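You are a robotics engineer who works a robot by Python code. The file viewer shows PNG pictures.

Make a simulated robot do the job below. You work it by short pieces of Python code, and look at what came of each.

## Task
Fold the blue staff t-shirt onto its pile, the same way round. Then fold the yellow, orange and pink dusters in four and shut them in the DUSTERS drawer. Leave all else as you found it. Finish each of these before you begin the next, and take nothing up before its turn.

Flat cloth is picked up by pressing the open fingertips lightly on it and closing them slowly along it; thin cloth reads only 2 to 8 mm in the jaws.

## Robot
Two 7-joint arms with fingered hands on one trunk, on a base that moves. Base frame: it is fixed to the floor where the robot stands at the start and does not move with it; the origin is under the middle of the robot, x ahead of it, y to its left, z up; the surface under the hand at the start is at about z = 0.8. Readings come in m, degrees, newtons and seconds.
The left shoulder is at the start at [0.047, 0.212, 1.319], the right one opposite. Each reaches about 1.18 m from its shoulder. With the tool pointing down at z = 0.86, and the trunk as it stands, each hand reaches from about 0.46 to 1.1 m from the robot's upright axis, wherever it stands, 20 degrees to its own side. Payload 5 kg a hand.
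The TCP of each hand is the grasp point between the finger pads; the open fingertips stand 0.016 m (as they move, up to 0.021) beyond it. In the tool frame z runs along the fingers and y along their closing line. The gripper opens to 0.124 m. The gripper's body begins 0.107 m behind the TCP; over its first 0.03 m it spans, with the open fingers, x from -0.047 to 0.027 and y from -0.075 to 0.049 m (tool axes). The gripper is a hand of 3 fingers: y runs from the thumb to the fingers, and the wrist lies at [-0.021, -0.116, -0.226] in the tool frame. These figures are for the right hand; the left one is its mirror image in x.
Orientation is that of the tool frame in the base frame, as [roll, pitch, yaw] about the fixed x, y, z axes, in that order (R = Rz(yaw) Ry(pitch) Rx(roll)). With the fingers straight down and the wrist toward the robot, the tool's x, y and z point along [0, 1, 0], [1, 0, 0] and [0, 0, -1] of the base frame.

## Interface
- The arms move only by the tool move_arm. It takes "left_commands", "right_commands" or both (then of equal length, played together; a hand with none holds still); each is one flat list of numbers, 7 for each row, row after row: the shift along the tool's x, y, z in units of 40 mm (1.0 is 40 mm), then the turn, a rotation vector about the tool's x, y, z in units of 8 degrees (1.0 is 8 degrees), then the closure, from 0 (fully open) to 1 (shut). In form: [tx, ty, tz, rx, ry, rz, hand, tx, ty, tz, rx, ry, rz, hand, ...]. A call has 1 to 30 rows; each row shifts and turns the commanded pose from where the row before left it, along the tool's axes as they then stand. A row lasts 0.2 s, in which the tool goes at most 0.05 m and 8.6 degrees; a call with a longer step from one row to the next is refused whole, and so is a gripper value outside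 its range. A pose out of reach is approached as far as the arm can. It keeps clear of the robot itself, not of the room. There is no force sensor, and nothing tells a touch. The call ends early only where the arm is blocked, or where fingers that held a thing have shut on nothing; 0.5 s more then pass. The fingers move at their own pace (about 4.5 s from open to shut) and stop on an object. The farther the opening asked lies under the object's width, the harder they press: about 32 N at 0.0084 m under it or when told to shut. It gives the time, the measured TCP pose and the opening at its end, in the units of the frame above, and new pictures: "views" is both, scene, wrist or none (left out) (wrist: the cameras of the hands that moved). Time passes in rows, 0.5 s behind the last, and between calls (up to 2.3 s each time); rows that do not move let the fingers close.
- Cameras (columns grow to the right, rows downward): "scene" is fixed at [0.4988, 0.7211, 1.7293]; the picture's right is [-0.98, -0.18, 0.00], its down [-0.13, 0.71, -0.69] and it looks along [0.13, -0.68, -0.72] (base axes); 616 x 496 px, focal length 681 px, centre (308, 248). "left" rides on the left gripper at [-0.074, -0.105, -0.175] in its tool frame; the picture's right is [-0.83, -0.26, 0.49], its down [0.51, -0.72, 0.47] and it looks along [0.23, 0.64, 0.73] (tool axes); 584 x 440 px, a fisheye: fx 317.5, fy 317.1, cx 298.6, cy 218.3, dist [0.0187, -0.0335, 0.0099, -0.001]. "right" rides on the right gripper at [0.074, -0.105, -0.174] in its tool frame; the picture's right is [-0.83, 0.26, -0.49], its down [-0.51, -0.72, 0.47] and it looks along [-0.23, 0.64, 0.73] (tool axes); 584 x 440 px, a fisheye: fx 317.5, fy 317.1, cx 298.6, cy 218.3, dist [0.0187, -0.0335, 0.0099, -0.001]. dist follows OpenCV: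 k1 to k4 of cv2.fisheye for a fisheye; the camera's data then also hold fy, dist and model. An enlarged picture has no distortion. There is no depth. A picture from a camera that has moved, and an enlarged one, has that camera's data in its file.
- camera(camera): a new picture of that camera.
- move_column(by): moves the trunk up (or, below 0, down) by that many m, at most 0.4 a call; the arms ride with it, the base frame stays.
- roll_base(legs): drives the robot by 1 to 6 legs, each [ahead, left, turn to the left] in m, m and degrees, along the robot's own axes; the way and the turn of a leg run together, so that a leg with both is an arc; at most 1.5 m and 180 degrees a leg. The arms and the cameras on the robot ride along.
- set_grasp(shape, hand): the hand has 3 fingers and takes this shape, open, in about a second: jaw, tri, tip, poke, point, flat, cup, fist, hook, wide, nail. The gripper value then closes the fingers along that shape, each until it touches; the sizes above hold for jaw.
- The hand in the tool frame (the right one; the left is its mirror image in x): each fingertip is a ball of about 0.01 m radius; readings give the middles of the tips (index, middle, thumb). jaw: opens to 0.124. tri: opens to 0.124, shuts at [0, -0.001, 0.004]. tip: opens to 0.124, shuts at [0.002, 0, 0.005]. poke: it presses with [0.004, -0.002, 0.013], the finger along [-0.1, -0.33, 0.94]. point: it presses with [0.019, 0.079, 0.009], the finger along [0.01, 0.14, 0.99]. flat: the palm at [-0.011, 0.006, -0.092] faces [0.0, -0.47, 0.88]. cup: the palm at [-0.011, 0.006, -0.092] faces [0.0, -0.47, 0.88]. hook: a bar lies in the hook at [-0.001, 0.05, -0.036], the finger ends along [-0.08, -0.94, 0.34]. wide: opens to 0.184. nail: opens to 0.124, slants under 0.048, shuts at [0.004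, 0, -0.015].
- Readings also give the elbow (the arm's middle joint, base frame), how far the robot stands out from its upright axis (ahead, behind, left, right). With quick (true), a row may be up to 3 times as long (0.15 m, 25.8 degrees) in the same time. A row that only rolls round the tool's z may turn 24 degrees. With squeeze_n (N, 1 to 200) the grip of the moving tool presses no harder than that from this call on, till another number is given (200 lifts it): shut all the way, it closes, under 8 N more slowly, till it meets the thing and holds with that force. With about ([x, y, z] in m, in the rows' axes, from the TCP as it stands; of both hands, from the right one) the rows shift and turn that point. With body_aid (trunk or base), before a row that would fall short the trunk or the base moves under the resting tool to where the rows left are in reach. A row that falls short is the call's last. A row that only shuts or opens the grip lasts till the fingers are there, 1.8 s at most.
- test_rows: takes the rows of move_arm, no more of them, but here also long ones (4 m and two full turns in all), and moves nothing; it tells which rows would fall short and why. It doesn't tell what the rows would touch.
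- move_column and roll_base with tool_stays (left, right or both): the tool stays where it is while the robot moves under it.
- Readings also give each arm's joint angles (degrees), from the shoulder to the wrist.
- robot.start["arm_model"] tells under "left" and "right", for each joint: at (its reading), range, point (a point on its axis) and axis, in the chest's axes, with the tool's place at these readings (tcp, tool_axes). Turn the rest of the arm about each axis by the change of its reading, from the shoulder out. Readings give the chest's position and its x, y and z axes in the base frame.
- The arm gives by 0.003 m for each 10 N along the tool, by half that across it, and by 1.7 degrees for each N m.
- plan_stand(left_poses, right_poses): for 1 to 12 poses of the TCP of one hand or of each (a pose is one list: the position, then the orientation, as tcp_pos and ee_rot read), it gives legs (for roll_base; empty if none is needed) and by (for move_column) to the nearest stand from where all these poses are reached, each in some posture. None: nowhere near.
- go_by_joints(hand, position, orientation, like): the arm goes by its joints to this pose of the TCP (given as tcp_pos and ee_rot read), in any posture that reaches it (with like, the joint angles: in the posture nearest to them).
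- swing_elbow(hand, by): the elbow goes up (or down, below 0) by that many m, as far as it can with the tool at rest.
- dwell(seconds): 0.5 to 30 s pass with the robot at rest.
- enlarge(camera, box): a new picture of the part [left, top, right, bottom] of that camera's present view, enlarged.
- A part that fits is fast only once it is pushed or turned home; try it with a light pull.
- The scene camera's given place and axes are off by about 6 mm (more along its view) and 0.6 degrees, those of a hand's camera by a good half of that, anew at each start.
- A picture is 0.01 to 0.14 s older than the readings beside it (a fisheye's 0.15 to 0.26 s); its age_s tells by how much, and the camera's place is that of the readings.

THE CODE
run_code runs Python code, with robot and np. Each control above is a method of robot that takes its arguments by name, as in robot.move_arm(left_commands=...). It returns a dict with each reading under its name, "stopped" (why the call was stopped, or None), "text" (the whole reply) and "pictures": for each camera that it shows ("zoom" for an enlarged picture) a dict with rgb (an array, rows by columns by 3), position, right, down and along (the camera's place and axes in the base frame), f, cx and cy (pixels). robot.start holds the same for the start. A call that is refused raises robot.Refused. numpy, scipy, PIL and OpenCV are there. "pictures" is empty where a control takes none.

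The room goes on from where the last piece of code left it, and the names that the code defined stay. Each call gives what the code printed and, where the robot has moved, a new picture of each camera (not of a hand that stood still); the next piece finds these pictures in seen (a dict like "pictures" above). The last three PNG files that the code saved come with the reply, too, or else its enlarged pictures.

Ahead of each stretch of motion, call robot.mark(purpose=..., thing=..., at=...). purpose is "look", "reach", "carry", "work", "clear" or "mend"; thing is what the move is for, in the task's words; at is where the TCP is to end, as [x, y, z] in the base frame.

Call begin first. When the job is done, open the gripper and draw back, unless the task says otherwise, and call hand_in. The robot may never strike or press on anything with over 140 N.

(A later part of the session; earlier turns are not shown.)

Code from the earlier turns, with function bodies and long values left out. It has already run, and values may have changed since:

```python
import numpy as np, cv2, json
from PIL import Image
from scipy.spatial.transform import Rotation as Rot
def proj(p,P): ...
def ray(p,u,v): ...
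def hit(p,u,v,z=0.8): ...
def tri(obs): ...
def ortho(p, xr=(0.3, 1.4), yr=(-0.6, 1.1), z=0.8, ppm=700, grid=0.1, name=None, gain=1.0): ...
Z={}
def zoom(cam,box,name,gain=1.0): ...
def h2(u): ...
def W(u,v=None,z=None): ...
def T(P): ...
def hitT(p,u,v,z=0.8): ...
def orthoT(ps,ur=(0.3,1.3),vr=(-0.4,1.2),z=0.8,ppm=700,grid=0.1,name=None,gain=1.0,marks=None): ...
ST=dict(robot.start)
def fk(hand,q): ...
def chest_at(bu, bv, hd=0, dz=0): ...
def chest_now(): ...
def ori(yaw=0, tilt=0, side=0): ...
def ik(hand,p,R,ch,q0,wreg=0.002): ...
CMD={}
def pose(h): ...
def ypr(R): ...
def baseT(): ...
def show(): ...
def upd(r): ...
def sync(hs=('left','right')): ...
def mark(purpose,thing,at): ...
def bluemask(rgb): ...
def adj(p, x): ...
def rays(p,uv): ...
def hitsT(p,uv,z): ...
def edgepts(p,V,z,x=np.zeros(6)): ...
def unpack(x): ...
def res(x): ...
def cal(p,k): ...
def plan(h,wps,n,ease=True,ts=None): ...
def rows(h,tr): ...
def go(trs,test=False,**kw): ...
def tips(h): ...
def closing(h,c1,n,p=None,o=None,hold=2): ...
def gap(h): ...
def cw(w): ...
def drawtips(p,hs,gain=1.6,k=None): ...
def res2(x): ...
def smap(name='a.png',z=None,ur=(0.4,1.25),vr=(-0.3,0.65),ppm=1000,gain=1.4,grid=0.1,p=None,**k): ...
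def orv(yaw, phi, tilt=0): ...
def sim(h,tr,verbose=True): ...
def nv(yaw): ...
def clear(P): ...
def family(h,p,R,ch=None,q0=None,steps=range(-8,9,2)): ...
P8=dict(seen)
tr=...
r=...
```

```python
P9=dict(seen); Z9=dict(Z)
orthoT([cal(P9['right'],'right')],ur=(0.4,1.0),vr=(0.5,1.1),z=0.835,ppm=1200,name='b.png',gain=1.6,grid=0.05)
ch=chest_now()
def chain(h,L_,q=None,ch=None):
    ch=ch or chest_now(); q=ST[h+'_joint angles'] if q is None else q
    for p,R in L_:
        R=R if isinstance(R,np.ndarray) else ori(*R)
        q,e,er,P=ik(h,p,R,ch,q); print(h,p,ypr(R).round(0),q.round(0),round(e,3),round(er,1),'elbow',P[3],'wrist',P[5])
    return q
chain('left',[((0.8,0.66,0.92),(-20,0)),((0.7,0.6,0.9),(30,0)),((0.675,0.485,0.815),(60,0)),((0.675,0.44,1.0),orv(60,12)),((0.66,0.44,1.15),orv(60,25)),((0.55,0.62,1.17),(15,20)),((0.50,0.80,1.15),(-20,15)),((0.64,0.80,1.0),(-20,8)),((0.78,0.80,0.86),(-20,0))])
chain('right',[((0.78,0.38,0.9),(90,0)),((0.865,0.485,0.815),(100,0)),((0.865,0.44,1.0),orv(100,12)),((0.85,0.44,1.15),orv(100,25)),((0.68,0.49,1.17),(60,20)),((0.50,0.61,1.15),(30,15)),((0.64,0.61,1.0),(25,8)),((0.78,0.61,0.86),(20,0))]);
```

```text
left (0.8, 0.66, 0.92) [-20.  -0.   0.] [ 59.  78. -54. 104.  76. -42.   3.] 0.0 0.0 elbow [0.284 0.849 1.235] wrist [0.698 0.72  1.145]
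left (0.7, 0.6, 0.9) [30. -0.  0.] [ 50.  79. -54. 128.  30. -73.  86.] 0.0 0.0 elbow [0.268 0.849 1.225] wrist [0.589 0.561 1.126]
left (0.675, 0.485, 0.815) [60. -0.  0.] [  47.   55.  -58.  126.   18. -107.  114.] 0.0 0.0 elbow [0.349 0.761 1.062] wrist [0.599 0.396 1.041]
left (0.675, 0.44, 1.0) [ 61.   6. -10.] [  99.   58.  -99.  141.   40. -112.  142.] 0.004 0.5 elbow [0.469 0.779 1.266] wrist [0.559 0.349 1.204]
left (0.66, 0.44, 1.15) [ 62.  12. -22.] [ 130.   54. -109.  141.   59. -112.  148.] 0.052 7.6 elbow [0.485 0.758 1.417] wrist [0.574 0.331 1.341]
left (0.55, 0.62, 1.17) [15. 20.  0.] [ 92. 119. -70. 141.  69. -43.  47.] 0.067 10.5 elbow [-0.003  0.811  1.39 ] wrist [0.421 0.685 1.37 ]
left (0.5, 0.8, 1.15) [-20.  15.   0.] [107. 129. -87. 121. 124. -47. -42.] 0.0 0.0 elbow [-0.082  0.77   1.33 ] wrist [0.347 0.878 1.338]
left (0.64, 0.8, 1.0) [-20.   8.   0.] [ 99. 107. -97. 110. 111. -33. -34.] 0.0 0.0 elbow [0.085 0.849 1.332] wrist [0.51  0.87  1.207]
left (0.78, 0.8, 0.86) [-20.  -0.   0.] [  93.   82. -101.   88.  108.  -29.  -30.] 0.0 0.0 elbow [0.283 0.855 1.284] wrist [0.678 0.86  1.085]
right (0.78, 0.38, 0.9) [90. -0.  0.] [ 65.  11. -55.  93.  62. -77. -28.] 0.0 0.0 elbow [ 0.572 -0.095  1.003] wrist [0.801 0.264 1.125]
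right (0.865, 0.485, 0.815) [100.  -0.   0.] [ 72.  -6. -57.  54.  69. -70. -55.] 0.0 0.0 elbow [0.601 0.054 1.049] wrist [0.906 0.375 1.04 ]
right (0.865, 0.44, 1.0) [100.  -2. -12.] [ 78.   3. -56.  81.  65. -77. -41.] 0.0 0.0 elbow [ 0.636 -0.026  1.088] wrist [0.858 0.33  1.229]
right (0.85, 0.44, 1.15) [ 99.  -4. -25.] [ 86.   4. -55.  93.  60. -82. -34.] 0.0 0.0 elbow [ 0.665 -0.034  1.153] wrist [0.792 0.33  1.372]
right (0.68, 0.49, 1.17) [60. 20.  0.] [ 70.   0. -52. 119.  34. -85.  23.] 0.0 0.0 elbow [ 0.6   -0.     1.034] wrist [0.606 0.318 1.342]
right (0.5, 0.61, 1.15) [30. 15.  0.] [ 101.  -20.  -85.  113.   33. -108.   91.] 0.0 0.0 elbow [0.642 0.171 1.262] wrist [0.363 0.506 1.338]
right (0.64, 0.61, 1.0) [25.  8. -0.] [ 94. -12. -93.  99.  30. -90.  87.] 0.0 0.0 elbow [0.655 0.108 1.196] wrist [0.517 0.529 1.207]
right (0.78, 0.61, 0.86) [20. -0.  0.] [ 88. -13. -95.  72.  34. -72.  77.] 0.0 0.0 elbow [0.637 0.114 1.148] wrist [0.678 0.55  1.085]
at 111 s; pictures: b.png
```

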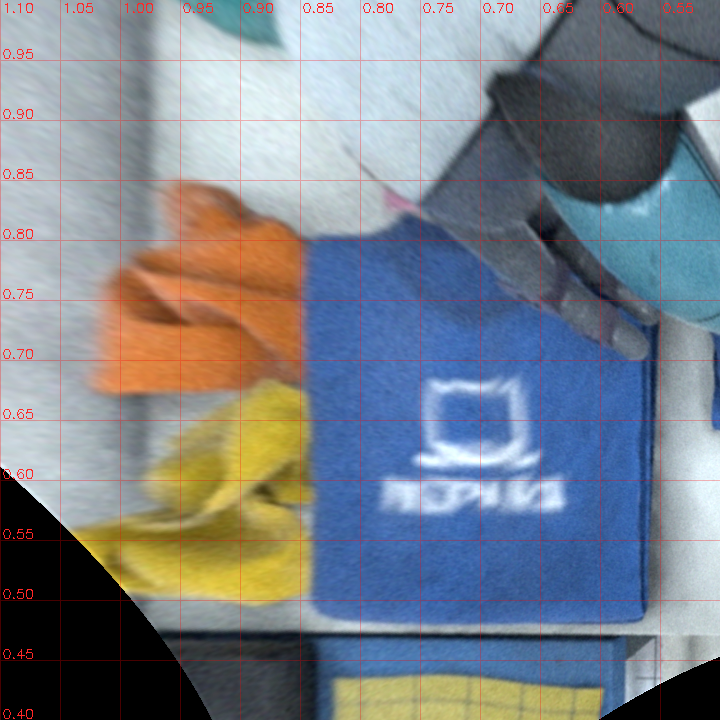

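```python
cp,cR=chest_now(); ch=(cp+[-0.06,0,0],cR)
def chainfine(h,L_,p0,R0_,ch,q=None,n=6):
    q=ST[h+'_joint angles'] if q is None else q
    from scipy.spatial.transform import Slerp
    out=[]
    for p,R in L_:
        R=R if isinstance(R,np.ndarray) else ori(*R); p=np.array(p); sl=Slerp([0,1],Rot.from_matrix([R0_,R])); w=0
        for t in np.arange(1,n+1)/n:
            q,e,er,P=ik(h,p0+(p-p0)*t,sl(t).as_matrix(),ch,q); w=max(w,e)
        print(h,p,ypr(R).round(0),q.round(0),round(w,3),'elbow',P[3],'wrist',P[5]); p0,R0_=p,R; out.append(P)
    return out
chainfine('left',[((0.75,0.6,0.92),(-35,0)),((0.67,0.475,0.815),(0,0)),((0.70,0.44,1.0),(-5,5)),((0.73,0.46,1.16),(-12,15)),((0.66,0.66,1.18),(-45,15)),((0.50,0.80,1.15),orv(-70,15)),((0.64,0.80,1.0),orv(-75,8)),((0.77,0.80,0.86),(-80,0))],CMD['left'][0]-[0.06,0,0],CMD['left'][1],ch)
chainfine('right',[((0.78,0.4,0.9),(80,0)),((0.865,0.475,0.815),(90,0)),((0.875,0.42,1.0),orv(85,12)),((0.90,0.42,1.16),orv(78,25)),((0.78,0.54,1.18),orv(45,20)),((0.50,0.62,1.15),(25,15)),((0.64,0.62,1.0),(20,8)),((0.77,0.62,0.86),(10,0))],CMD['right'][0]-[0.06,0,0],CMD['right'][1],ch);
```

```text
left [0.75 0.6  0.92] [-35.  -0.   0.] [ 61.  73. -54. 103.  84. -47. -14.] 0.0 elbow [0.256 0.836 1.208] wrist [0.667 0.684 1.145]
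left [0.67  0.475 0.815] [ 0. -0.  0.] [ 46.  65. -56. 122.  25. -60.  61.] 0.0 elbow [0.251 0.809 1.125] wrist [0.554 0.496 1.04 ]
left [0.7  0.44 1.  ] [-5.  5.  0.] [ 60.  66. -50. 131.  40. -71.  54.] 0.0 elbow [0.289 0.815 1.169] wrist [0.567 0.473 1.215]
left [0.73 0.46 1.16] [-12.  15.  -0.] [ 70.  71. -41. 131.  54. -66.  43.] 0.0 elbow [0.283 0.833 1.227] wrist [0.568 0.516 1.348]
left [0.66 0.66 1.18] [-45.  15.   0.] [ 66.  98. -45. 110. 130. -48. -45.] 0.0 elbow [0.117 0.86  1.363] wrist [0.555 0.795 1.368]
left [0.5  0.8  1.15] [-71.   5.  14.] [ 74. 115. -64. 107. 145. -63. -96.] 0.0 elbow [-0.006  0.826  1.43 ] wrist [0.423 0.916 1.363]
left [0.64 0.8  1.  ] [-75.   2.   8.] [ 67.  89. -60.  88. 130. -68. -92.] 0.0 elbow [0.168 0.862 1.306] wrist [0.599 0.917 1.222]
left [0.77 0.8  0.86] [-80.  -0.   0.] [ 75.  60. -62.  52. 116. -82. -99.] 0.0 elbow [0.358 0.79  1.183] wrist [0.771 0.918 1.085]
right [0.78 0.4  0.9 ] [80. -0.  0.] [ 67.   7. -53.  84.  57. -74. -23.] 0.0 elbow [ 0.524 -0.06   1.012] wrist [0.781 0.282 1.125]
right [0.865 0.475 0.815] [90. -0.  0.] [ 74.  -9. -53.  45.  66. -66. -53.] 0.0 elbow [0.549 0.073 1.07 ] wrist [0.886 0.359 1.04 ]
right [0.875 0.42  1.   ] [ 85.   1. -12.] [ 78.   3. -52.  76.  58. -72. -34.] 0.0 elbow [ 0.576 -0.028  1.089] wrist [0.839 0.303 1.223]
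right [0.9  0.42 1.16] [ 79.   5. -25.] [ 86.   4. -50.  84.  49. -74. -24.] 0.0 elbow [ 0.604 -0.032  1.15 ] wrist [0.802 0.302 1.363]
right [0.78 0.54 1.18] [ 47.  14. -14.] [ 82.  -9. -55.  93.  19. -88.  22.] 0.0 elbow [0.577 0.08  1.124] wrist [0.64  0.443 1.369]
right [0.5  0.62 1.15] [25. 15. -0.] [  90.  -20.  -79.  107.   22. -111.   79.] 0.0 elbow [0.566 0.17  1.187] wrist [0.355 0.529 1.338]
right [0.64 0.62 1.  ] [20.  8.  0.] [ 84. -13. -83.  91.  21. -93.  76.] 0.0 elbow [0.568 0.117 1.131] wrist [0.51  0.55  1.207]
right [0.77 0.62 0.86] [10. -0.  0.] [ 80. -18. -83.  60.  23. -77.  73.] 0.0 elbow [0.54  0.153 1.107] wrist [0.66  0.579 1.085]
at 111 s; pictures: none, as the robot has not moved
```

```python
def roll(legs,**k):
    b0=baseT(); r=upd(robot.roll_base(legs=legs,**k)); b1=baseT()
    if r['stopped']: print('STOPPED',r['stopped']); sync(); return r
    Rz=Rot.from_euler('z',b1[2]-b0[2],degrees=True).as_matrix()
    for h in CMD:
        if k.get('tool_stays') in (h,'both'): continue
        CMD[h][0]=np.r_[b1[:2],0]+Rz@(CMD[h][0]-np.r_[b0[:2],0]); CMD[h][1]=Rz@CMD[h][1]
    return r
mark('reach','blue staff t-shirt',[0.866,0.478,0.86])
r=roll([[-0.06,0,0]]); show()
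tr={'left':plan('left',[((0.77,0.62,0.915),(-45,0),cw(0.06)),((0.685,0.57,0.90),(-15,0),None),((0.672,0.472,0.86),(0,6),None)],18,ts=[0.35,0.68,1]),
    'right':plan('right',[((0.71,0.385,0.915),(75,0),cw(0.07)),((0.845,0.40,0.90),(85,0),None),((0.866,0.478,0.86),(90,-4),None)],18,ts=[0.35,0.68,1])}
r=go(tr,test=True)
if 'short' not in r['text']:
    r=go(tr); show()
    pl=zoom('left',[200,130,500,440],'z1',1.6);pr=zoom('right',[100,130,400,440],'z2',1.6)
    a=orthoT([cal(pl,'left')],ur=(0.6,0.95),vr=(0.3,0.6),z=0.812,ppm=1800,grid=0.05,gain=1.6,marks=tips('left')+tips('right'))
    b=orthoT([cal(pr,'right')],ur=(0.6,0.95),vr=(0.3,0.6),z=0.812,ppm=1800,grid=0.05,gain=1.6,marks=tips('left')+tips('right'))
    Image.fromarray(np.hstack([a,b])).save('a.png')
```

```text
t 112.2 stopped None base [0.103 0.17  1.9  ] chest z 1.3246
left: T[0.8217, 0.5272, 0.8988] ori[-70.2  -0.1  -0.1] w=0.0582 elbow[0.376 0.762 1.144] q=[69.5, 54.6, -54.2, 83.1, 98.5, -66.9, -56.7] dev(mm)[ 2.7 -5.2 -1.2] [ 0.1  0.1 -0.6]
right: T[0.6165, 0.4977, 0.8994] ori[70.  -0.1  0.3] w=0.0578 elbow[ 0.468 -0.008  0.957] q=[57.8, 0.9, -60.7, 100.9, 35.4, -79.2, 4.5] dev(mm)[ 2.2 -3.3 -0.6] [ 0.   0.3 -0.4]
left ik worst 0.0001 end q [ 47.  68. -55. 127.  20. -59.  66.] elbow [0.242 0.819 1.147] wrist [0.533 0.493 1.072] clear: table 0.272 side table 0.285 rack 0.767 max v 0.849
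right ik worst 0.0002 end q [ 78.  -9. -54.  47.  64. -70. -48.] elbow [0.562 0.077 1.093] wrist [0.887 0.378 1.093] clear: table 0.158 side table 0.356 rack 0.212 max v 0.378
left max step 0.026 6.5
right max step 0.036 2.2
every row is in reach
left fingertips at the last pose, as now bent (base frame): [[0.812, 0.246, 0.858], [0.819, 0.269, 0.858], [0.738, 0.276, 0.851]]
right fingertips at the last pose, as now bent (base frame): [[0.966, 0.255, 0.851], [0.99, 0.248, 0.851], [0.952, 0.176, 0.858]]
t 117.0 stopped None base [0.102 0.17  1.8  ] chest z 1.3247
left: T[0.6738, 0.4684, 0.8591] ori[-0.5  5.8 -0.1] w=0.0583 elbow[0.243 0.817 1.143] q=[46.4, 67.6, -54.5, 126.7, 21.1, -59.4, 64.4] dev(mm)[ 1.8 -3.6 -0.9] [-0.1  0.2 -0.5]
right: T[0.8669, 0.4728, 0.8588] ori[89.5 -4.1  0.1] w=0.0677 elbow[0.579 0.056 1.118] q=[82.0, -6.2, -66.3, 47.0, 75.7, -64.9, -45.3] dev(mm)[ 0.9 -5.2 -1.2] [-0.1  0.1 -0.5]
z1 (584, 584, 3) {'position': array([0.639, 0.229, 1.023]), 'right': array([-0.438, -0.738, -0.514]), 'down': array([-0.5  ,  0.675, -0.543]), 'along': array([ 0.747,  0.019, -0.664]), 'f': 428.6, 'cx': 174.8, 'cy': 142.3, 'age_s': 0.221}
z2 (584, 584, 3) {'position': array([0.867, 0.146, 1.039]), 'right': array([0.881, 0.05 , 0.47 ]), 'down': array([ 0.273, -0.866, -0.419]), 'along': array([ 0.386,  0.498, -0.777]), 'f': 431.2, 'cx': 402.8, 'cy': 142.6, 'age_s': 0.217}
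at 117 s; pictures: scene, right, left, z1.png, z2.png, a.png
```

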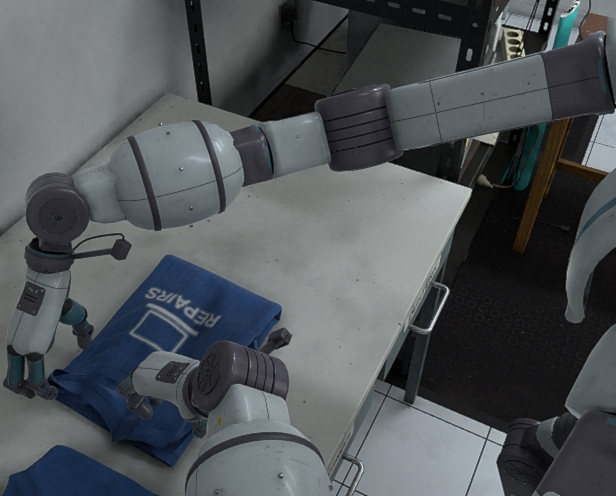

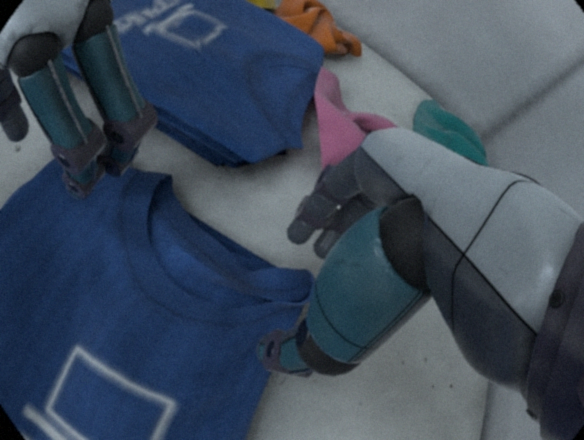

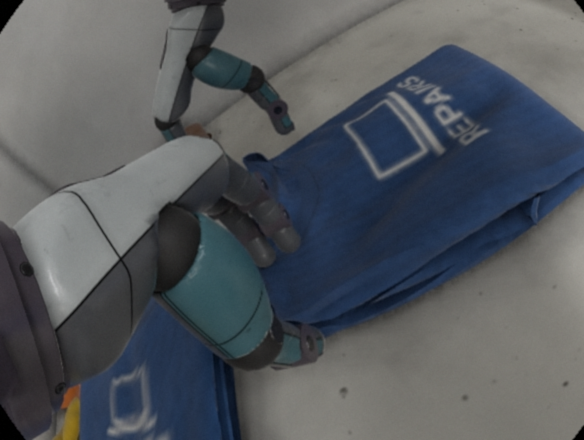

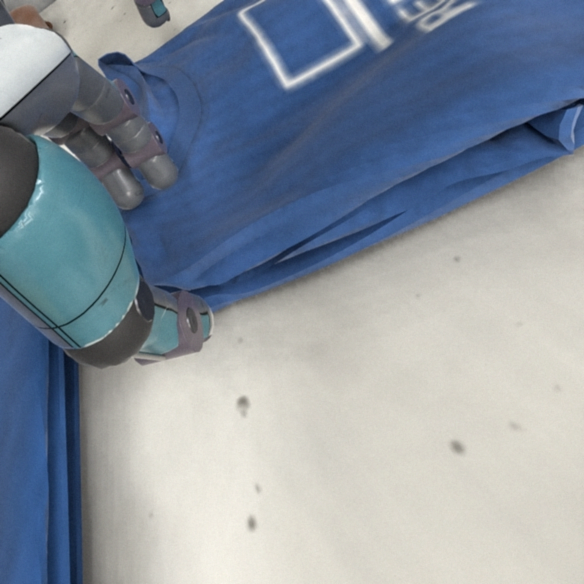

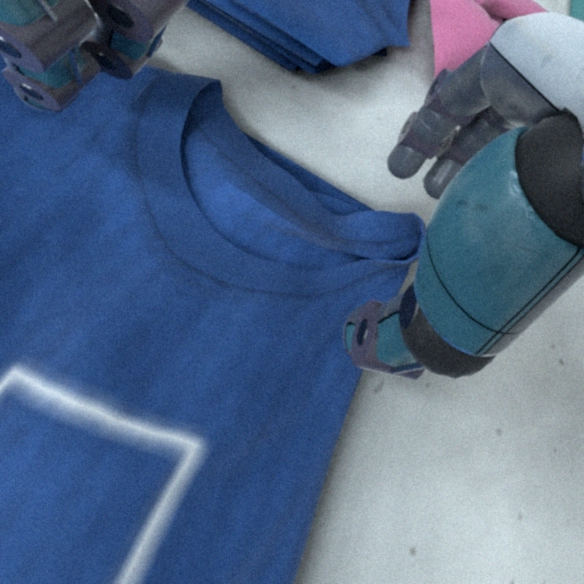

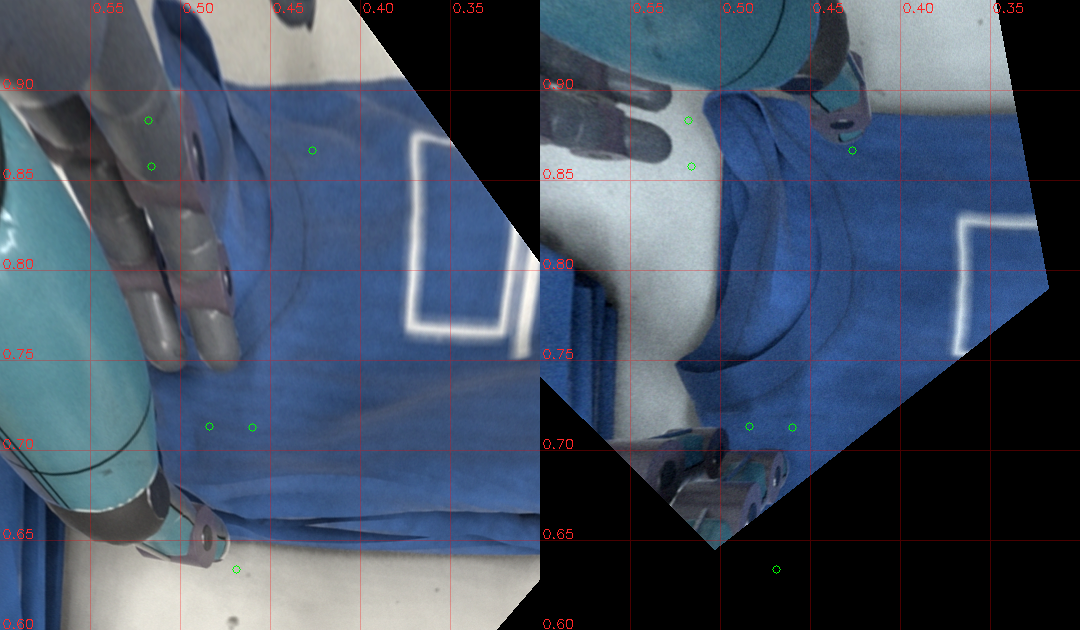

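```python
sync()
gL=np.array([0.678,0.472,0.816]); gR=np.array([0.864,0.474,0.816])
mark('reach','blue staff t-shirt',gR)
r=go({'left':plan('left',[(gL,(0,6),cw(0.065))],7),'right':plan('right',[(gR,(90,-4),cw(0.07))],7)}); show(); print(ST['left_fingertips'],ST['right_fingertips'])
r=go({'left':closing('left',1.0,15,gL+[0.018,0,0.002],(0,6),1),'right':closing('right',1.0,15,gR+[0,-0.02,0.002],(90,-4),1)}); show(); print(ST['left_fingertips'],ST['right_fingertips'],gap('left'),gap('right'))
zoom('left',[230,200,420,390],'z1',1.6);zoom('right',[180,200,370,390],'z2',1.6);zoom('scene',[10,340,210,480],'z3',1.8)
```

```text
t 118.8 stopped None base [0.102 0.17  1.9  ] chest z 1.3247
left: T[0.6777, 0.472, 0.8197] ori[-0.1  5.9  0.1] w=0.0646 elbow[0.243 0.808 1.124] q=[44.2, 65.6, -55.6, 122.9, 17.2, -56.8, 65.5] dev(mm)[-0.3 -0.   3.7] [ 0.1  0.1 -0.1]
right: T[0.8631, 0.4743, 0.8167] ori[90.1 -3.9  0.2] w=0.069 elbow[0.585 0.061 1.134] q=[85.0, -6.5, -79.8, 42.3, 89.4, -57.0, -48.8] dev(mm)[-0.9  0.3  0.7] [0.1 0.2 0.1]
[[-0.0078, 0.0423, 0.0048], [0.016, 0.0421, 0.0049], [0.0006, -0.0431, 0.0027]] [[0.0097, 0.0438, 0.0054], [-0.0161, 0.0456, 0.0051], [-0.0008, -0.0453, 0.0026]]
t 122.8 stopped None base [0.102 0.17  1.8  ] chest z 1.325
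left: T[0.6955, 0.4724, 0.8189] ori[-0.1  6.3  0.1] w=0.0112 elbow[0.251 0.803 1.117] q=[45.2, 64.2, -55.4, 120.8, 17.9, -56.5, 64.0] dev(mm)[-0.5  0.4  0.9] [ 0.1 -0.3 -0.1]
right: T[0.8636, 0.4553, 0.819] ori[90.1 -3.6  0.2] w=0.011 elbow[0.59  0.035 1.134] q=[85.3, -3.4, -81.1, 46.2, 90.6, -56.4, -47.9] dev(mm)[-0.4  1.3  1. ] [0.4 0.2 0.1]
[[-0.0077, 0.0151, 0.0041], [0.0156, 0.0149, 0.0047], [-0.0018, -0.0079, 0.0011]] [[0.0093, 0.0149, 0.0031], [-0.0153, 0.0151, 0.0043], [0.0012, -0.0087, 0.0015]] [0.024 0.029] [0.025 0.029]
z1 (584, 584, 3) {'position': array([0.659, 0.225, 0.981]), 'right': array([-0.427, -0.741, -0.518]), 'down': array([-0.501,  0.671, -0.547]), 'along': array([ 0.753,  0.026, -0.658]), 'f': 839.0, 'cx': 205.8, 'cy': 50.8, 'age_s': 0.224}
z2 (584, 584, 3) {'position': array([0.86 , 0.128, 0.999]), 'right': array([0.88 , 0.055, 0.471]), 'down': array([ 0.282, -0.859, -0.427]), 'along': array([ 0.381,  0.509, -0.772]), 'f': 841.7, 'cx': 368.9, 'cy': 50.6, 'age_s': 0.22}
z3 (496, 616, 3) {'position': array([0.499, 0.721, 1.729]), 'right': array([-0.983, -0.185,  0.   ]), 'down': array([-0.133,  0.709, -0.692]), 'along': array([ 0.128, -0.68 , -0.722]), 'f': 2098.6, 'cx': 917.8, 'cy': -251.0, 'age_s': 0.027}
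at 123 s; pictures: scene, right, left, z1.png, z2.png, z3.png
```

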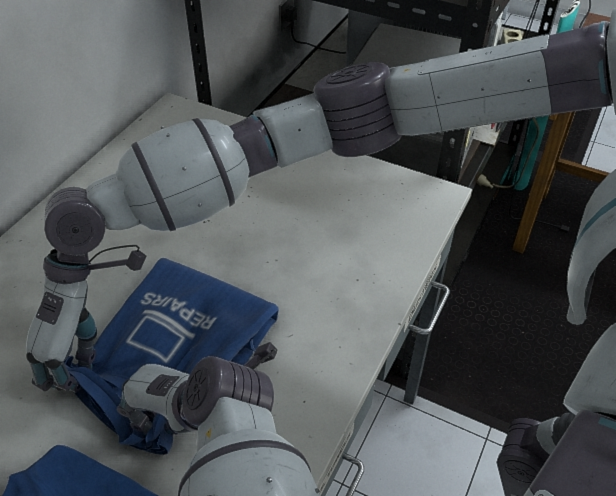

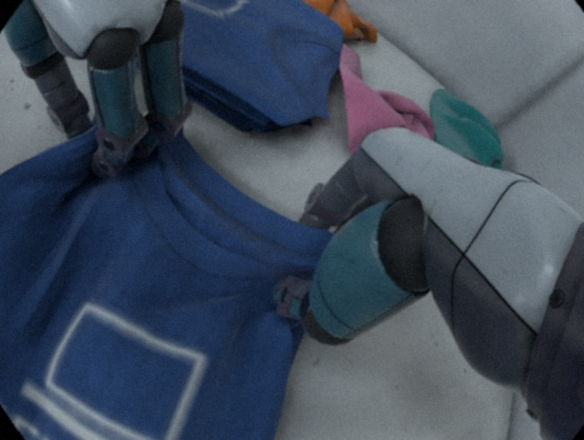

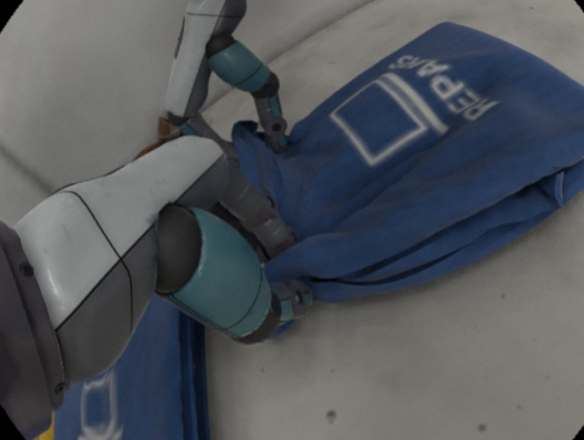

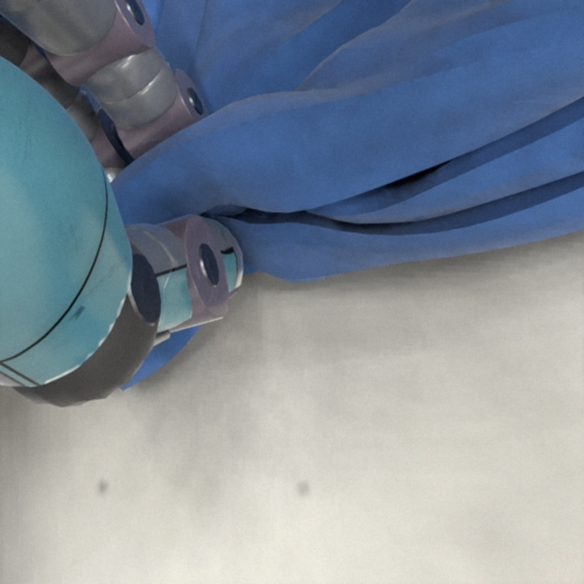

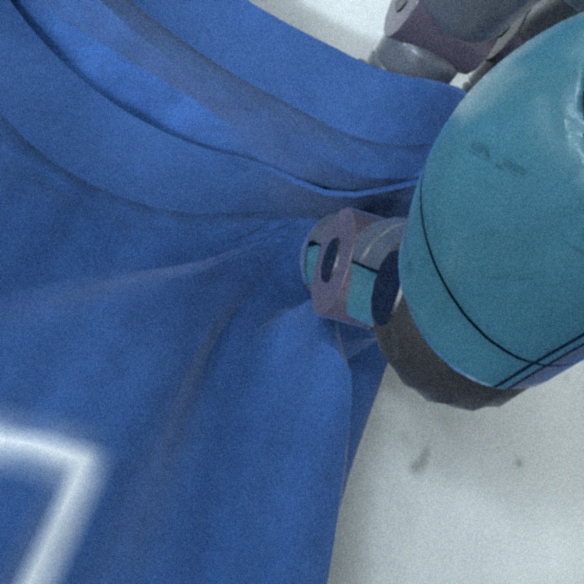

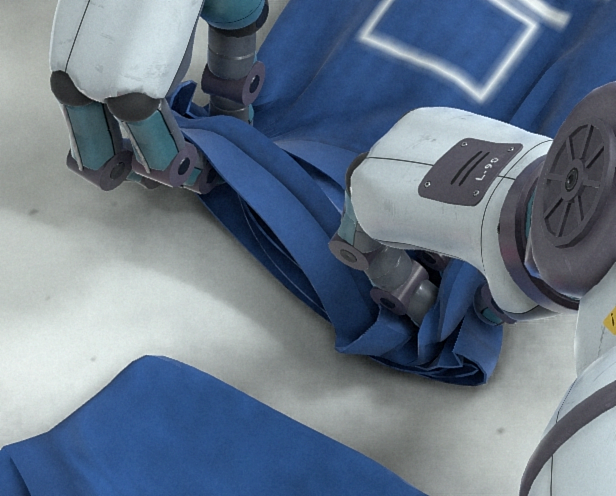

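```python
show()
tr={'left':plan('left',[((0.70,0.445,0.93),(-3,6),None)],8),'right':plan('right',[((0.875,0.43,0.93),orv(88,6,-2),None)],8)}
mark('carry','blue staff t-shirt',[0.77,0.62,0.86])
r=go(tr); show(); print(gap('left'),gap('right'))
zoom('left',[230,180,490,440],'z1',1.6);zoom('scene',[30,260,290,470],'z3',1.8)
```

```text
t 122.8 stopped None base [0.102 0.17  1.8  ] chest z 1.325
left: T[0.6955, 0.4724, 0.8189] ori[-0.1  6.3  0.1] w=0.0112 elbow[0.251 0.803 1.117] q=[45.2, 64.2, -55.4, 120.8, 17.9, -56.5, 64.0] dev(mm)[-0.5  0.4  0.9] [ 0.1 -0.3 -0.1]
right: T[0.8636, 0.4553, 0.819] ori[90.1 -3.6  0.2] w=0.011 elbow[0.59  0.035 1.134] q=[85.3, -3.4, -81.1, 46.2, 90.6, -56.4, -47.9] dev(mm)[-0.4  1.3  1. ] [0.4 0.2 0.1]
t 125.0 stopped None base [0.102 0.17  1.9  ] chest z 1.3253
left: T[0.6992, 0.4451, 0.9295] ori[-2.9  6.   0.1] w=0.0104 elbow[0.274 0.81  1.148] q=[53.8, 65.6, -52.6, 128.5, 29.8, -65.5, 58.5] dev(mm)[-0.8  0.1 -0.5] [ 0.1 -0.   0.1]
right: T[0.8751, 0.4298, 0.9286] ori[87.7 -1.6 -5.4] w=0.0053 elbow[ 0.613 -0.04   1.179] q=[91.2, 5.6, -80.8, 63.9, 86.1, -55.9, -35.7] dev(mm)[ 0.1 -0.2 -1.4] [ 0.2  0.6 -0.1]
[0.025 0.03 ] [0.023 0.025]
z1 (584, 584, 3) {'position': array([0.655, 0.204, 1.093]), 'right': array([-0.465, -0.718, -0.518]), 'down': array([-0.471,  0.696, -0.542]), 'along': array([ 0.75 , -0.009, -0.661]), 'f': 510.2, 'cx': 137.8, 'cy': 70.2, 'age_s': 0.235}
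z3 (496, 616, 3) {'position': array([0.499, 0.721, 1.729]), 'right': array([-0.983, -0.185,  0.   ]), 'down': array([-0.133,  0.709, -0.692]), 'along': array([ 0.128, -0.68 , -0.722]), 'f': 1609.3, 'cx': 657.6, 'cy': -28.3, 'age_s': 0.017}
at 126 s; pictures: scene, right, left, z1.png, z3.png
```

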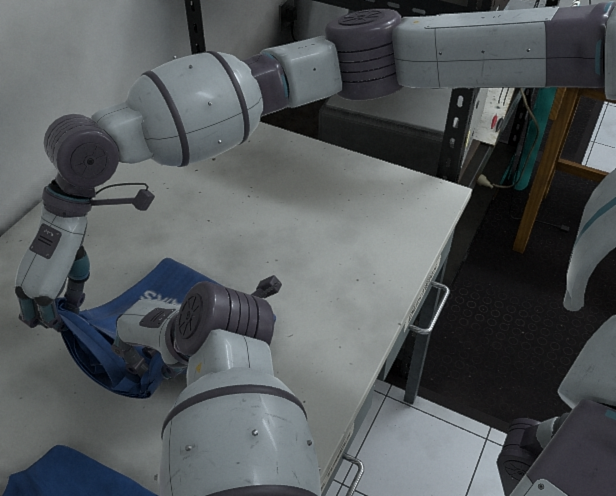

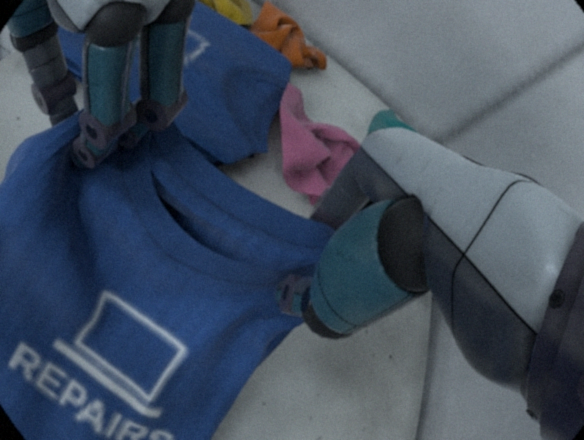

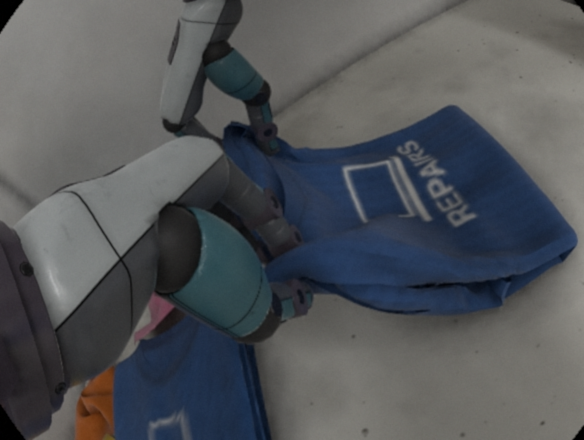

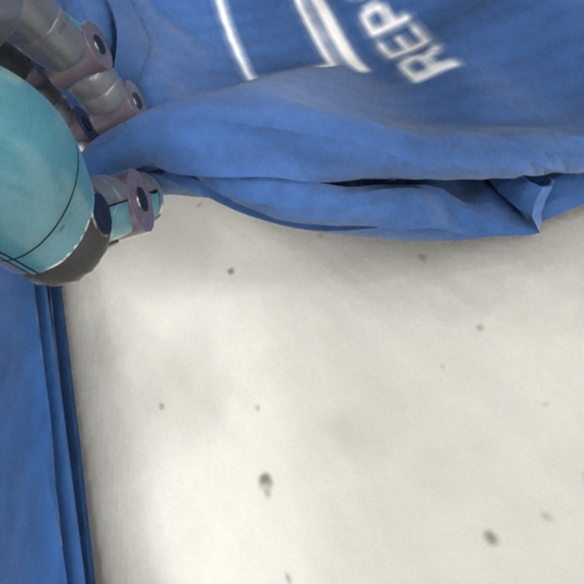

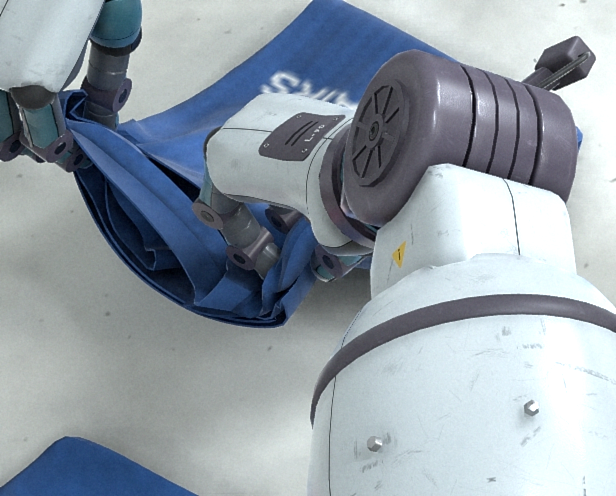

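```python
def pair(c,th,sp=0.18):
    d=nv(th)*sp/2; return np.array(c)-d,np.array(c)+d
K=[pair((0.80,0.41,1.05),-5),pair((0.81,0.43,1.17),-12),pair((0.72,0.60,1.19),-50),pair((0.53,0.705,1.19),-90)]
oL=[(-6,9),(-12,15),(-45,15),orv(-70,15)]; oR=[orv(85,15),orv(78,25),orv(48,20),(27,15)]
ts=[0.2,0.38,0.68,1]
tr={'left':plan('left',[(k[0],o,None) for k,o in zip(K,oL)],30,ts=ts),'right':plan('right',[(k[1],o,None) for k,o in zip(K,oR)],30,ts=ts)}
r=go(tr,test=True)
if 'short' not in r['text']:
    mark('carry','blue staff t-shirt',K[-1][1])
    r=go(tr); show(); print(gap('left'),gap('right'))
```

```text
left ik worst 0.0002 end q [ 73. 112. -57. 105. 143. -67. -90.] elbow [0.017 0.833 1.423] wrist [0.453 0.911 1.403] clear: table 0.351 side table 0.349 rack 0.759 max v 0.911
right ik worst 0.0002 end q [ 102.  -16.  -79.  106.   34. -104.   83.] elbow [0.595 0.141 1.273] wrist [0.388 0.519 1.378] clear: table 0.37 side table 0.454 rack 0.197 max v 0.519
left max step 0.04 4.7
right max step 0.032 4.3
every row is in reach
left fingertips at the last pose, as now bent (base frame): [[0.721, 0.601, 1.184], [0.746, 0.604, 1.192], [0.725, 0.626, 1.188]]
right fingertips at the last pose, as now bent (base frame): [[0.693, 0.451, 1.189], [0.692, 0.43, 1.19], [0.673, 0.444, 1.187]]
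t 133.8 stopped None base [0.102 0.17  1.8  ] chest z 1.3237
left: T[0.5303, 0.7942, 1.1899] ori[-71.    5.   14.3] w=0.0064 elbow[0.017 0.834 1.419] q=[74.0, 111.7, -56.9, 104.7, 142.7, -67.3, -90.3] dev(mm)[ 0.3 -0.8 -0.1] [ 0.1 -0.1 -0.3]
right: T[0.5306, 0.6143, 1.1904] ori[27.2 14.8 -0.1] w=0.0032 elbow[0.595 0.127 1.405] q=[119.9, -14.6, -88.4, 106.3, 48.4, -91.6, 96.4] dev(mm)[ 0.6 -0.7  0.4] [-0.2  0.1  0.2]
[0.024 0.03 ] [0.021 0.023]
at 134 s; pictures: scene, right, left
```

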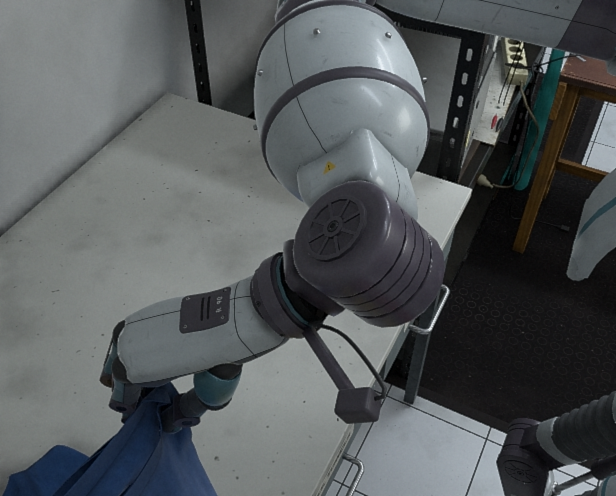

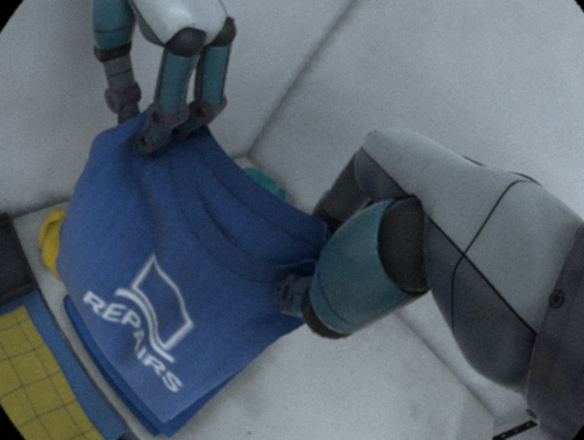

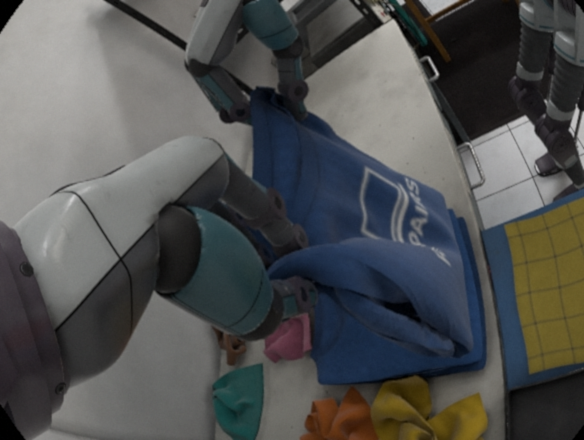

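```python
pl=zoom('left',[340,150,520,400],'z1',1.6);pr=zoom('right',[40,240,250,440],'z2',1.7)
```

```text
z1 (584, 584, 3) {'position': array([0.608, 0.729, 1.332]), 'right': array([-0.693,  0.163, -0.702]), 'down': array([ 0.57 ,  0.721, -0.395]), 'along': array([ 0.442, -0.673, -0.593]), 'f': 545.6, 'cx': -12.2, 'cy': 143.4, 'age_s': 0.235}
z2 (584, 584, 3) {'position': array([0.521, 0.488, 1.331]), 'right': array([ 0.288, -0.788,  0.545]), 'down': array([-0.468, -0.612, -0.638]), 'along': array([ 0.836, -0.072, -0.544]), 'f': 456.1, 'cx': 654.3, 'cy': -4.9, 'age_s': 0.231}
at 135 s; pictures: z1.png, z2.png
```

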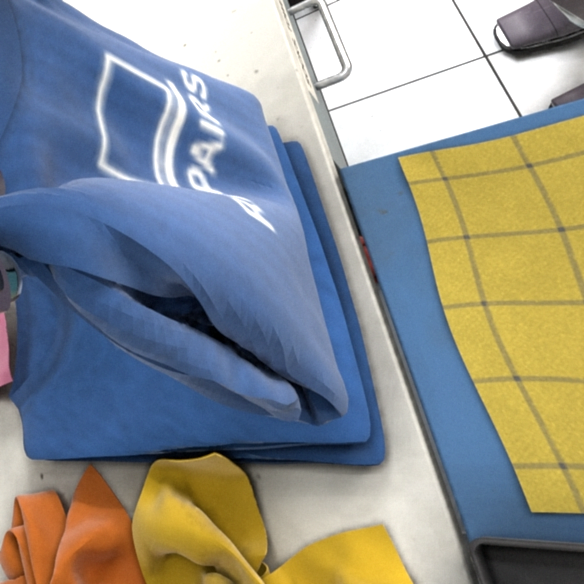

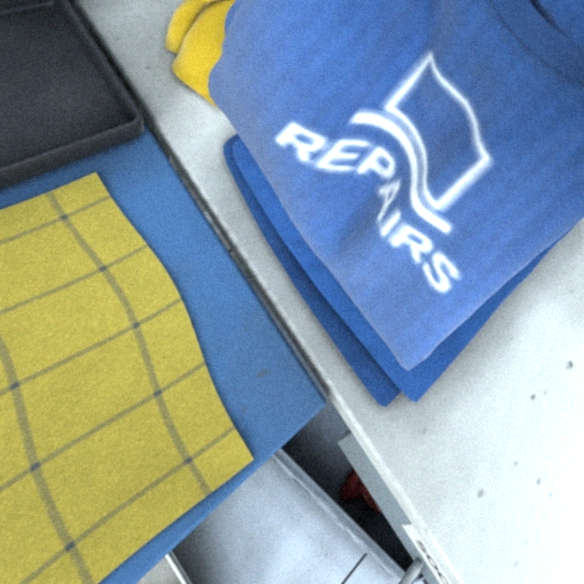

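```python
cl,cr=cal(pl,'left'),cal(pr,'right')
for nm,a,b in [('bottom right',(258,95),(408,371)),('bottom left',(345,415),(212,88)),('pile top near right',(275,127),(415,400)),('pile top near left',(369,440),(238,136)),('pile low near right',(299,143),(384,405)),('pile low near left',(384,462),(226,143)),('cloth corner',(399,158),(254,460))]:
    X,e=tri([(cl,*a),(cr,*b)]);print(nm,T(X),np.round(e,4))
print(hitT(cl,30,456,0.835))
```

```text
bottom right [0.471 0.594 0.931] [0.007 0.007]
bottom left [0.469 0.828 0.951] [0.007 0.007]
pile top near right [0.488 0.57  0.835] [0.008 0.008]
pile top near left [0.488 0.834 0.846] [0.005 0.005]
pile low near right [0.476 0.584 0.816] [0.008 0.008]
pile low near left [0.487 0.845 0.817] [0.007 0.007]
cloth corner [0.409 0.622 0.807] [0.008 0.008]
[0.809 0.842 0.835]
at 135 s; pictures: none, as the robot has not moved
```

```python
K=[pair((0.542,0.701,1.12),-90),pair((0.655,0.701,0.995),-90),pair((0.762,0.701,0.868),-90)]
oL=[orv(-72,13),orv(-78,7),(-85,3)]; oR=[(25,13),(17,7),(7,0)]
ts=[0.2,0.58,1]
tr={'left':plan('left',[(k[0],o,None) for k,o in zip(K,oL)],22,ts=ts),'right':plan('right',[(k[1],o,None) for k,o in zip(K,oR)],22,ts=ts)}
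r=go(tr,test=True)
if 'short' not in r['text']:
    mark('carry','blue staff t-shirt',K[-1][1])
    r=go(tr); show(); print(gap('left'),gap('right'))
    pl=zoom('left',[260,100,584,440],'z1',1.6);pr=zoom('right',[0,100,330,440],'z2',1.6)
    a=orthoT([cal(pl,'left')],ur=(0.42,0.9),vr=(0.52,0.9),z=0.85,ppm=1400,grid=0.05,gain=1.5)
    b=orthoT([cal(pr,'right')],ur=(0.42,0.9),vr=(0.52,0.9),z=0.85,ppm=1400,grid=0.05,gain=1.5)
    Image.fromarray(np.hstack([a,b])).save('a.png')
```

```text
left ik worst 0.0002 end q [  75.   60.  -61.   52.  118.  -86. -104.] elbow [0.36  0.787 1.182] wrist [0.772 0.92  1.087] clear: table 0.287 side table 0.287 rack 0.768 max v 0.92
right ik worst 0.0002 end q [  97.  -18. -106.   63.   46.  -71.   91.] elbow [0.58  0.155 1.215] wrist [0.65  0.576 1.093] clear: table 0.293 side table 0.293 rack 0.361 max v 0.576
left max step 0.028 1.3
right max step 0.028 1.6
every row is in reach
left fingertips at the last pose, as now bent (base frame): [[0.935, 0.539, 0.864], [0.964, 0.535, 0.865], [0.946, 0.56, 0.866]]
right fingertips at the last pose, as now bent (base frame): [[0.915, 0.378, 0.863], [0.907, 0.36, 0.865], [0.894, 0.38, 0.866]]
t 140.3 stopped None base [0.102 0.17  1.9  ] chest z 1.3241
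left: T[0.7614, 0.7907, 0.8687] ori[-85.2   2.7  -0.1] w=0.0062 elbow[0.36  0.787 1.184] q=[75.3, 60.0, -62.2, 51.6, 117.9, -86.3, -103.6] dev(mm)[-0.6 -0.3  0.7] [ 0.3  0.1 -0.2]
right: T[0.7598, 0.6114, 0.8692] ori[ 7.3 -0.2  0.1] w=0.0016 elbow[0.567 0.145 1.159] q=[88.5, -16.9, -94.0, 63.2, 34.8, -76.4, 83.2] dev(mm)[-2.2  0.4  1.2] [0.1 0.2 0.3]
[0.024 0.03 ] [0.019 0.022]
z1 (584, 584, 3) {'position': array([0.9  , 0.675, 1.039]), 'right': array([-0.769,  0.394, -0.504]), 'down': array([ 0.632,  0.588, -0.505]), 'along': array([ 0.098, -0.707, -0.701]), 'f': 215.2, 'cx': 122.3, 'cy': 122.3, 'age_s': 0.236}
z2 (584, 584, 3) {'position': array([0.807, 0.466, 1.043]), 'right': array([ 0.136, -0.861,  0.491]), 'down': array([-0.792, -0.393, -0.469]), 'along': array([ 0.596, -0.325, -0.735]), 'f': 212.9, 'cx': 456.4, 'cy': 127.2, 'age_s': 0.228}
at 141 s; pictures: scene, right, left, z1.png, z2.png, a.png
```

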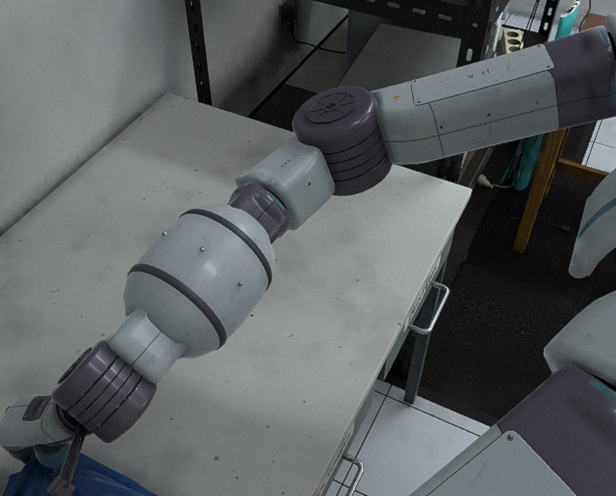

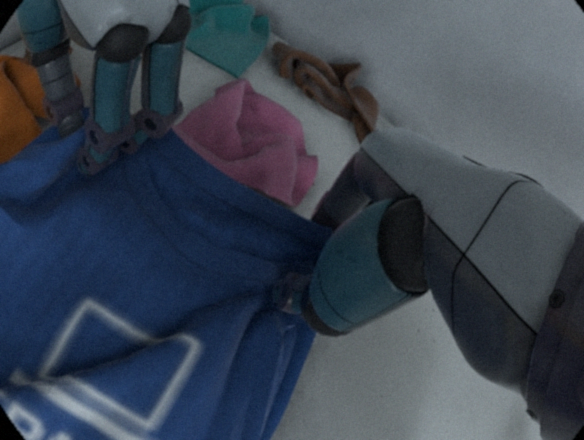

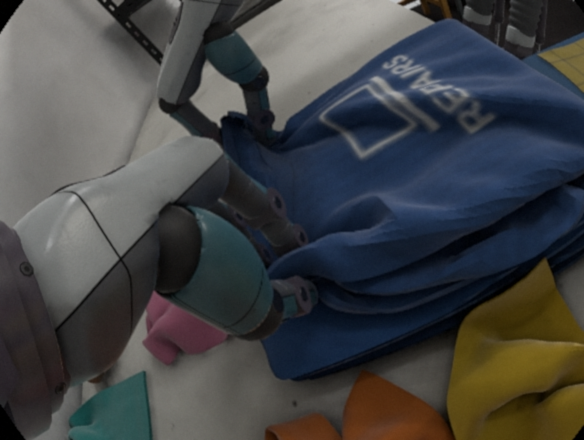

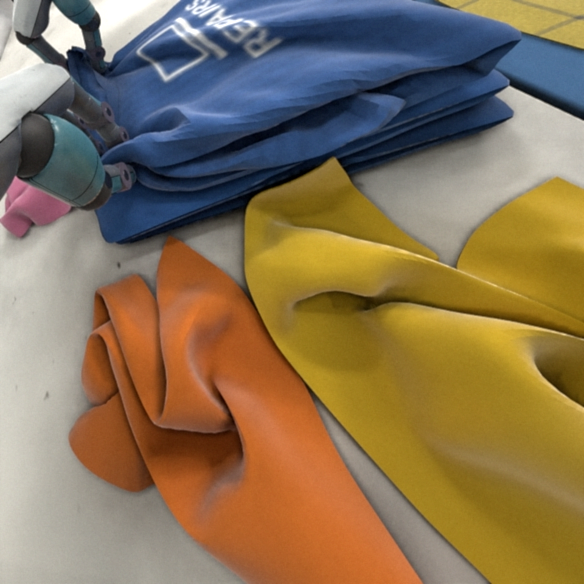

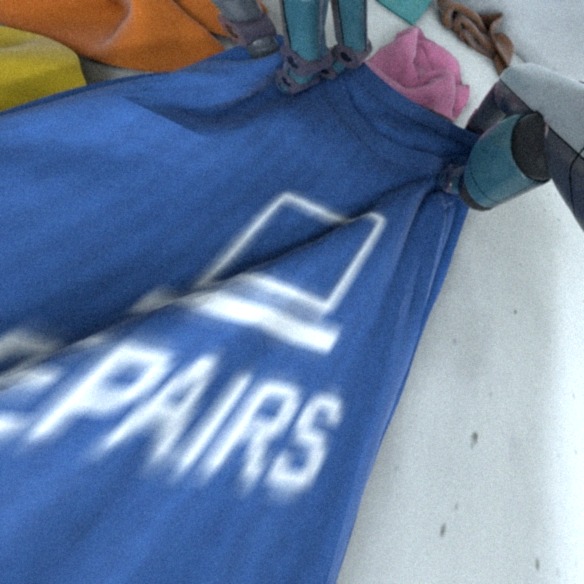

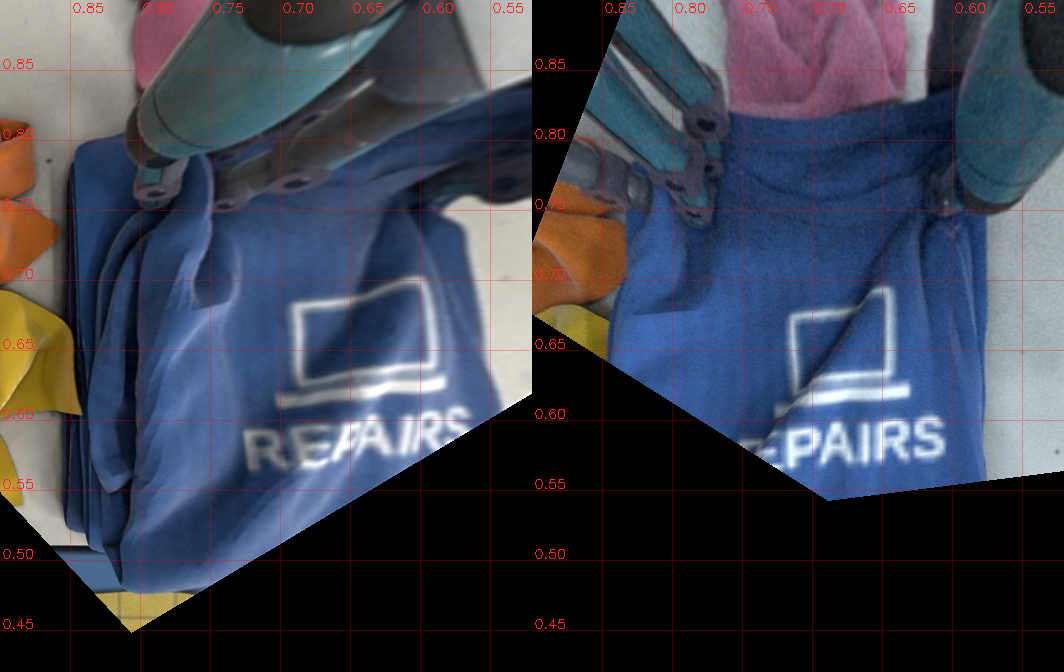

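```python
tr={'left':plan('left',[((0.779,0.806,0.869),None,None),((0.78,0.826,0.873),(-85,0),cw(0.028)),((0.78,0.845,0.882),None,None),((0.755,0.84,0.96),(-70,0),cw(0.06))],21,ts=[0.2,0.47,0.65,1]),
    'right':plan('right',[((0.762,0.607,0.869),None,None),((0.78,0.606,0.873),None,cw(0.028)),((0.797,0.606,0.882),None,None),((0.76,0.52,0.96),(30,0),cw(0.06))],21,ts=[0.2,0.47,0.65,1])}
r=go(tr,test=True)
if 'short' not in r['text']:
    mark('clear','blue staff t-shirt',[0.76,0.52,0.96])
    r=go(tr); show()
    pl=zoom('left',[260,100,584,440],'z1',1.6);pr=zoom('right',[0,0,300,330],'z2',1.6)
    a=orthoT([cal(pl,'left')],ur=(0.42,0.9),vr=(0.52,0.9),z=0.855,ppm=1400,grid=0.05,gain=1.5)
    b=orthoT([cal(pr,'right')],ur=(0.42,0.9),vr=(0.52,0.9),z=0.855,ppm=1400,grid=0.05,gain=1.5)
    Image.fromarray(np.hstack([a,b])).save('a.png')
```

```text
left ik worst 0.0002 end q [ 79.  68. -61.  59. 118. -82. -88.] elbow [0.316 0.819 1.229] wrist [0.735 0.956 1.185] clear: table 0.287 side table 0.287 rack 0.768 max v 0.962
right ik worst 0.0001 end q [ 95.   1. -91.  86.  44. -70.  64.] elbow [0.619 0.004 1.206] wrist [0.67  0.444 1.186] clear: table 0.294 side table 0.294 rack 0.295 max v 0.575
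left max step 0.012 2.5
right max step 0.019 3.8
every row is in reach
left fingertips at the last pose, as now bent (base frame): [[0.945, 0.584, 0.956], [0.974, 0.588, 0.957], [0.951, 0.607, 0.959]]
right fingertips at the last pose, as now bent (base frame): [[0.887, 0.297, 0.955], [0.886, 0.277, 0.957], [0.868, 0.291, 0.958]]
t 149.7 stopped None base [0.102 0.17  1.8  ] chest z 1.3249
left: T[0.7548, 0.8393, 0.961] ori[-70.   -0.3   0.1] w=0.0565 elbow[0.315 0.819 1.229] q=[78.5, 68.2, -60.6, 59.2, 117.1, -82.0, -87.4] dev(mm)[-0.2 -0.7  1. ] [0.3 0.  0. ]
right: T[0.7594, 0.5196, 0.9604] ori[30.1 -0.2 -0. ] w=0.0581 elbow[0.618 0.004 1.205] q=[95.1, 0.6, -90.3, 86.3, 43.8, -70.2, 63.8] dev(mm)[-0.6 -0.4  0.4] [-0.1  0.2  0.1]
z1 (584, 584, 3) {'position': array([0.876, 0.697, 1.137]), 'right': array([-0.846,  0.204, -0.492]), 'down': array([ 0.455,  0.758, -0.468]), 'along': array([ 0.278, -0.62 , -0.734]), 'f': 215.2, 'cx': 122.3, 'cy': 122.3, 'age_s': 0.228}
z2 (584, 584, 3) {'position': array([0.754, 0.335, 1.134]), 'right': array([ 0.46 , -0.74 ,  0.491]), 'down': array([-0.577, -0.669, -0.469]), 'along': array([ 0.675, -0.068, -0.735]), 'f': 216.0, 'cx': 463.0, 'cy': 463.0, 'age_s': 0.225}
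at 150 s; pictures: scene, right, left, z1.png, z2.png, a.png
```

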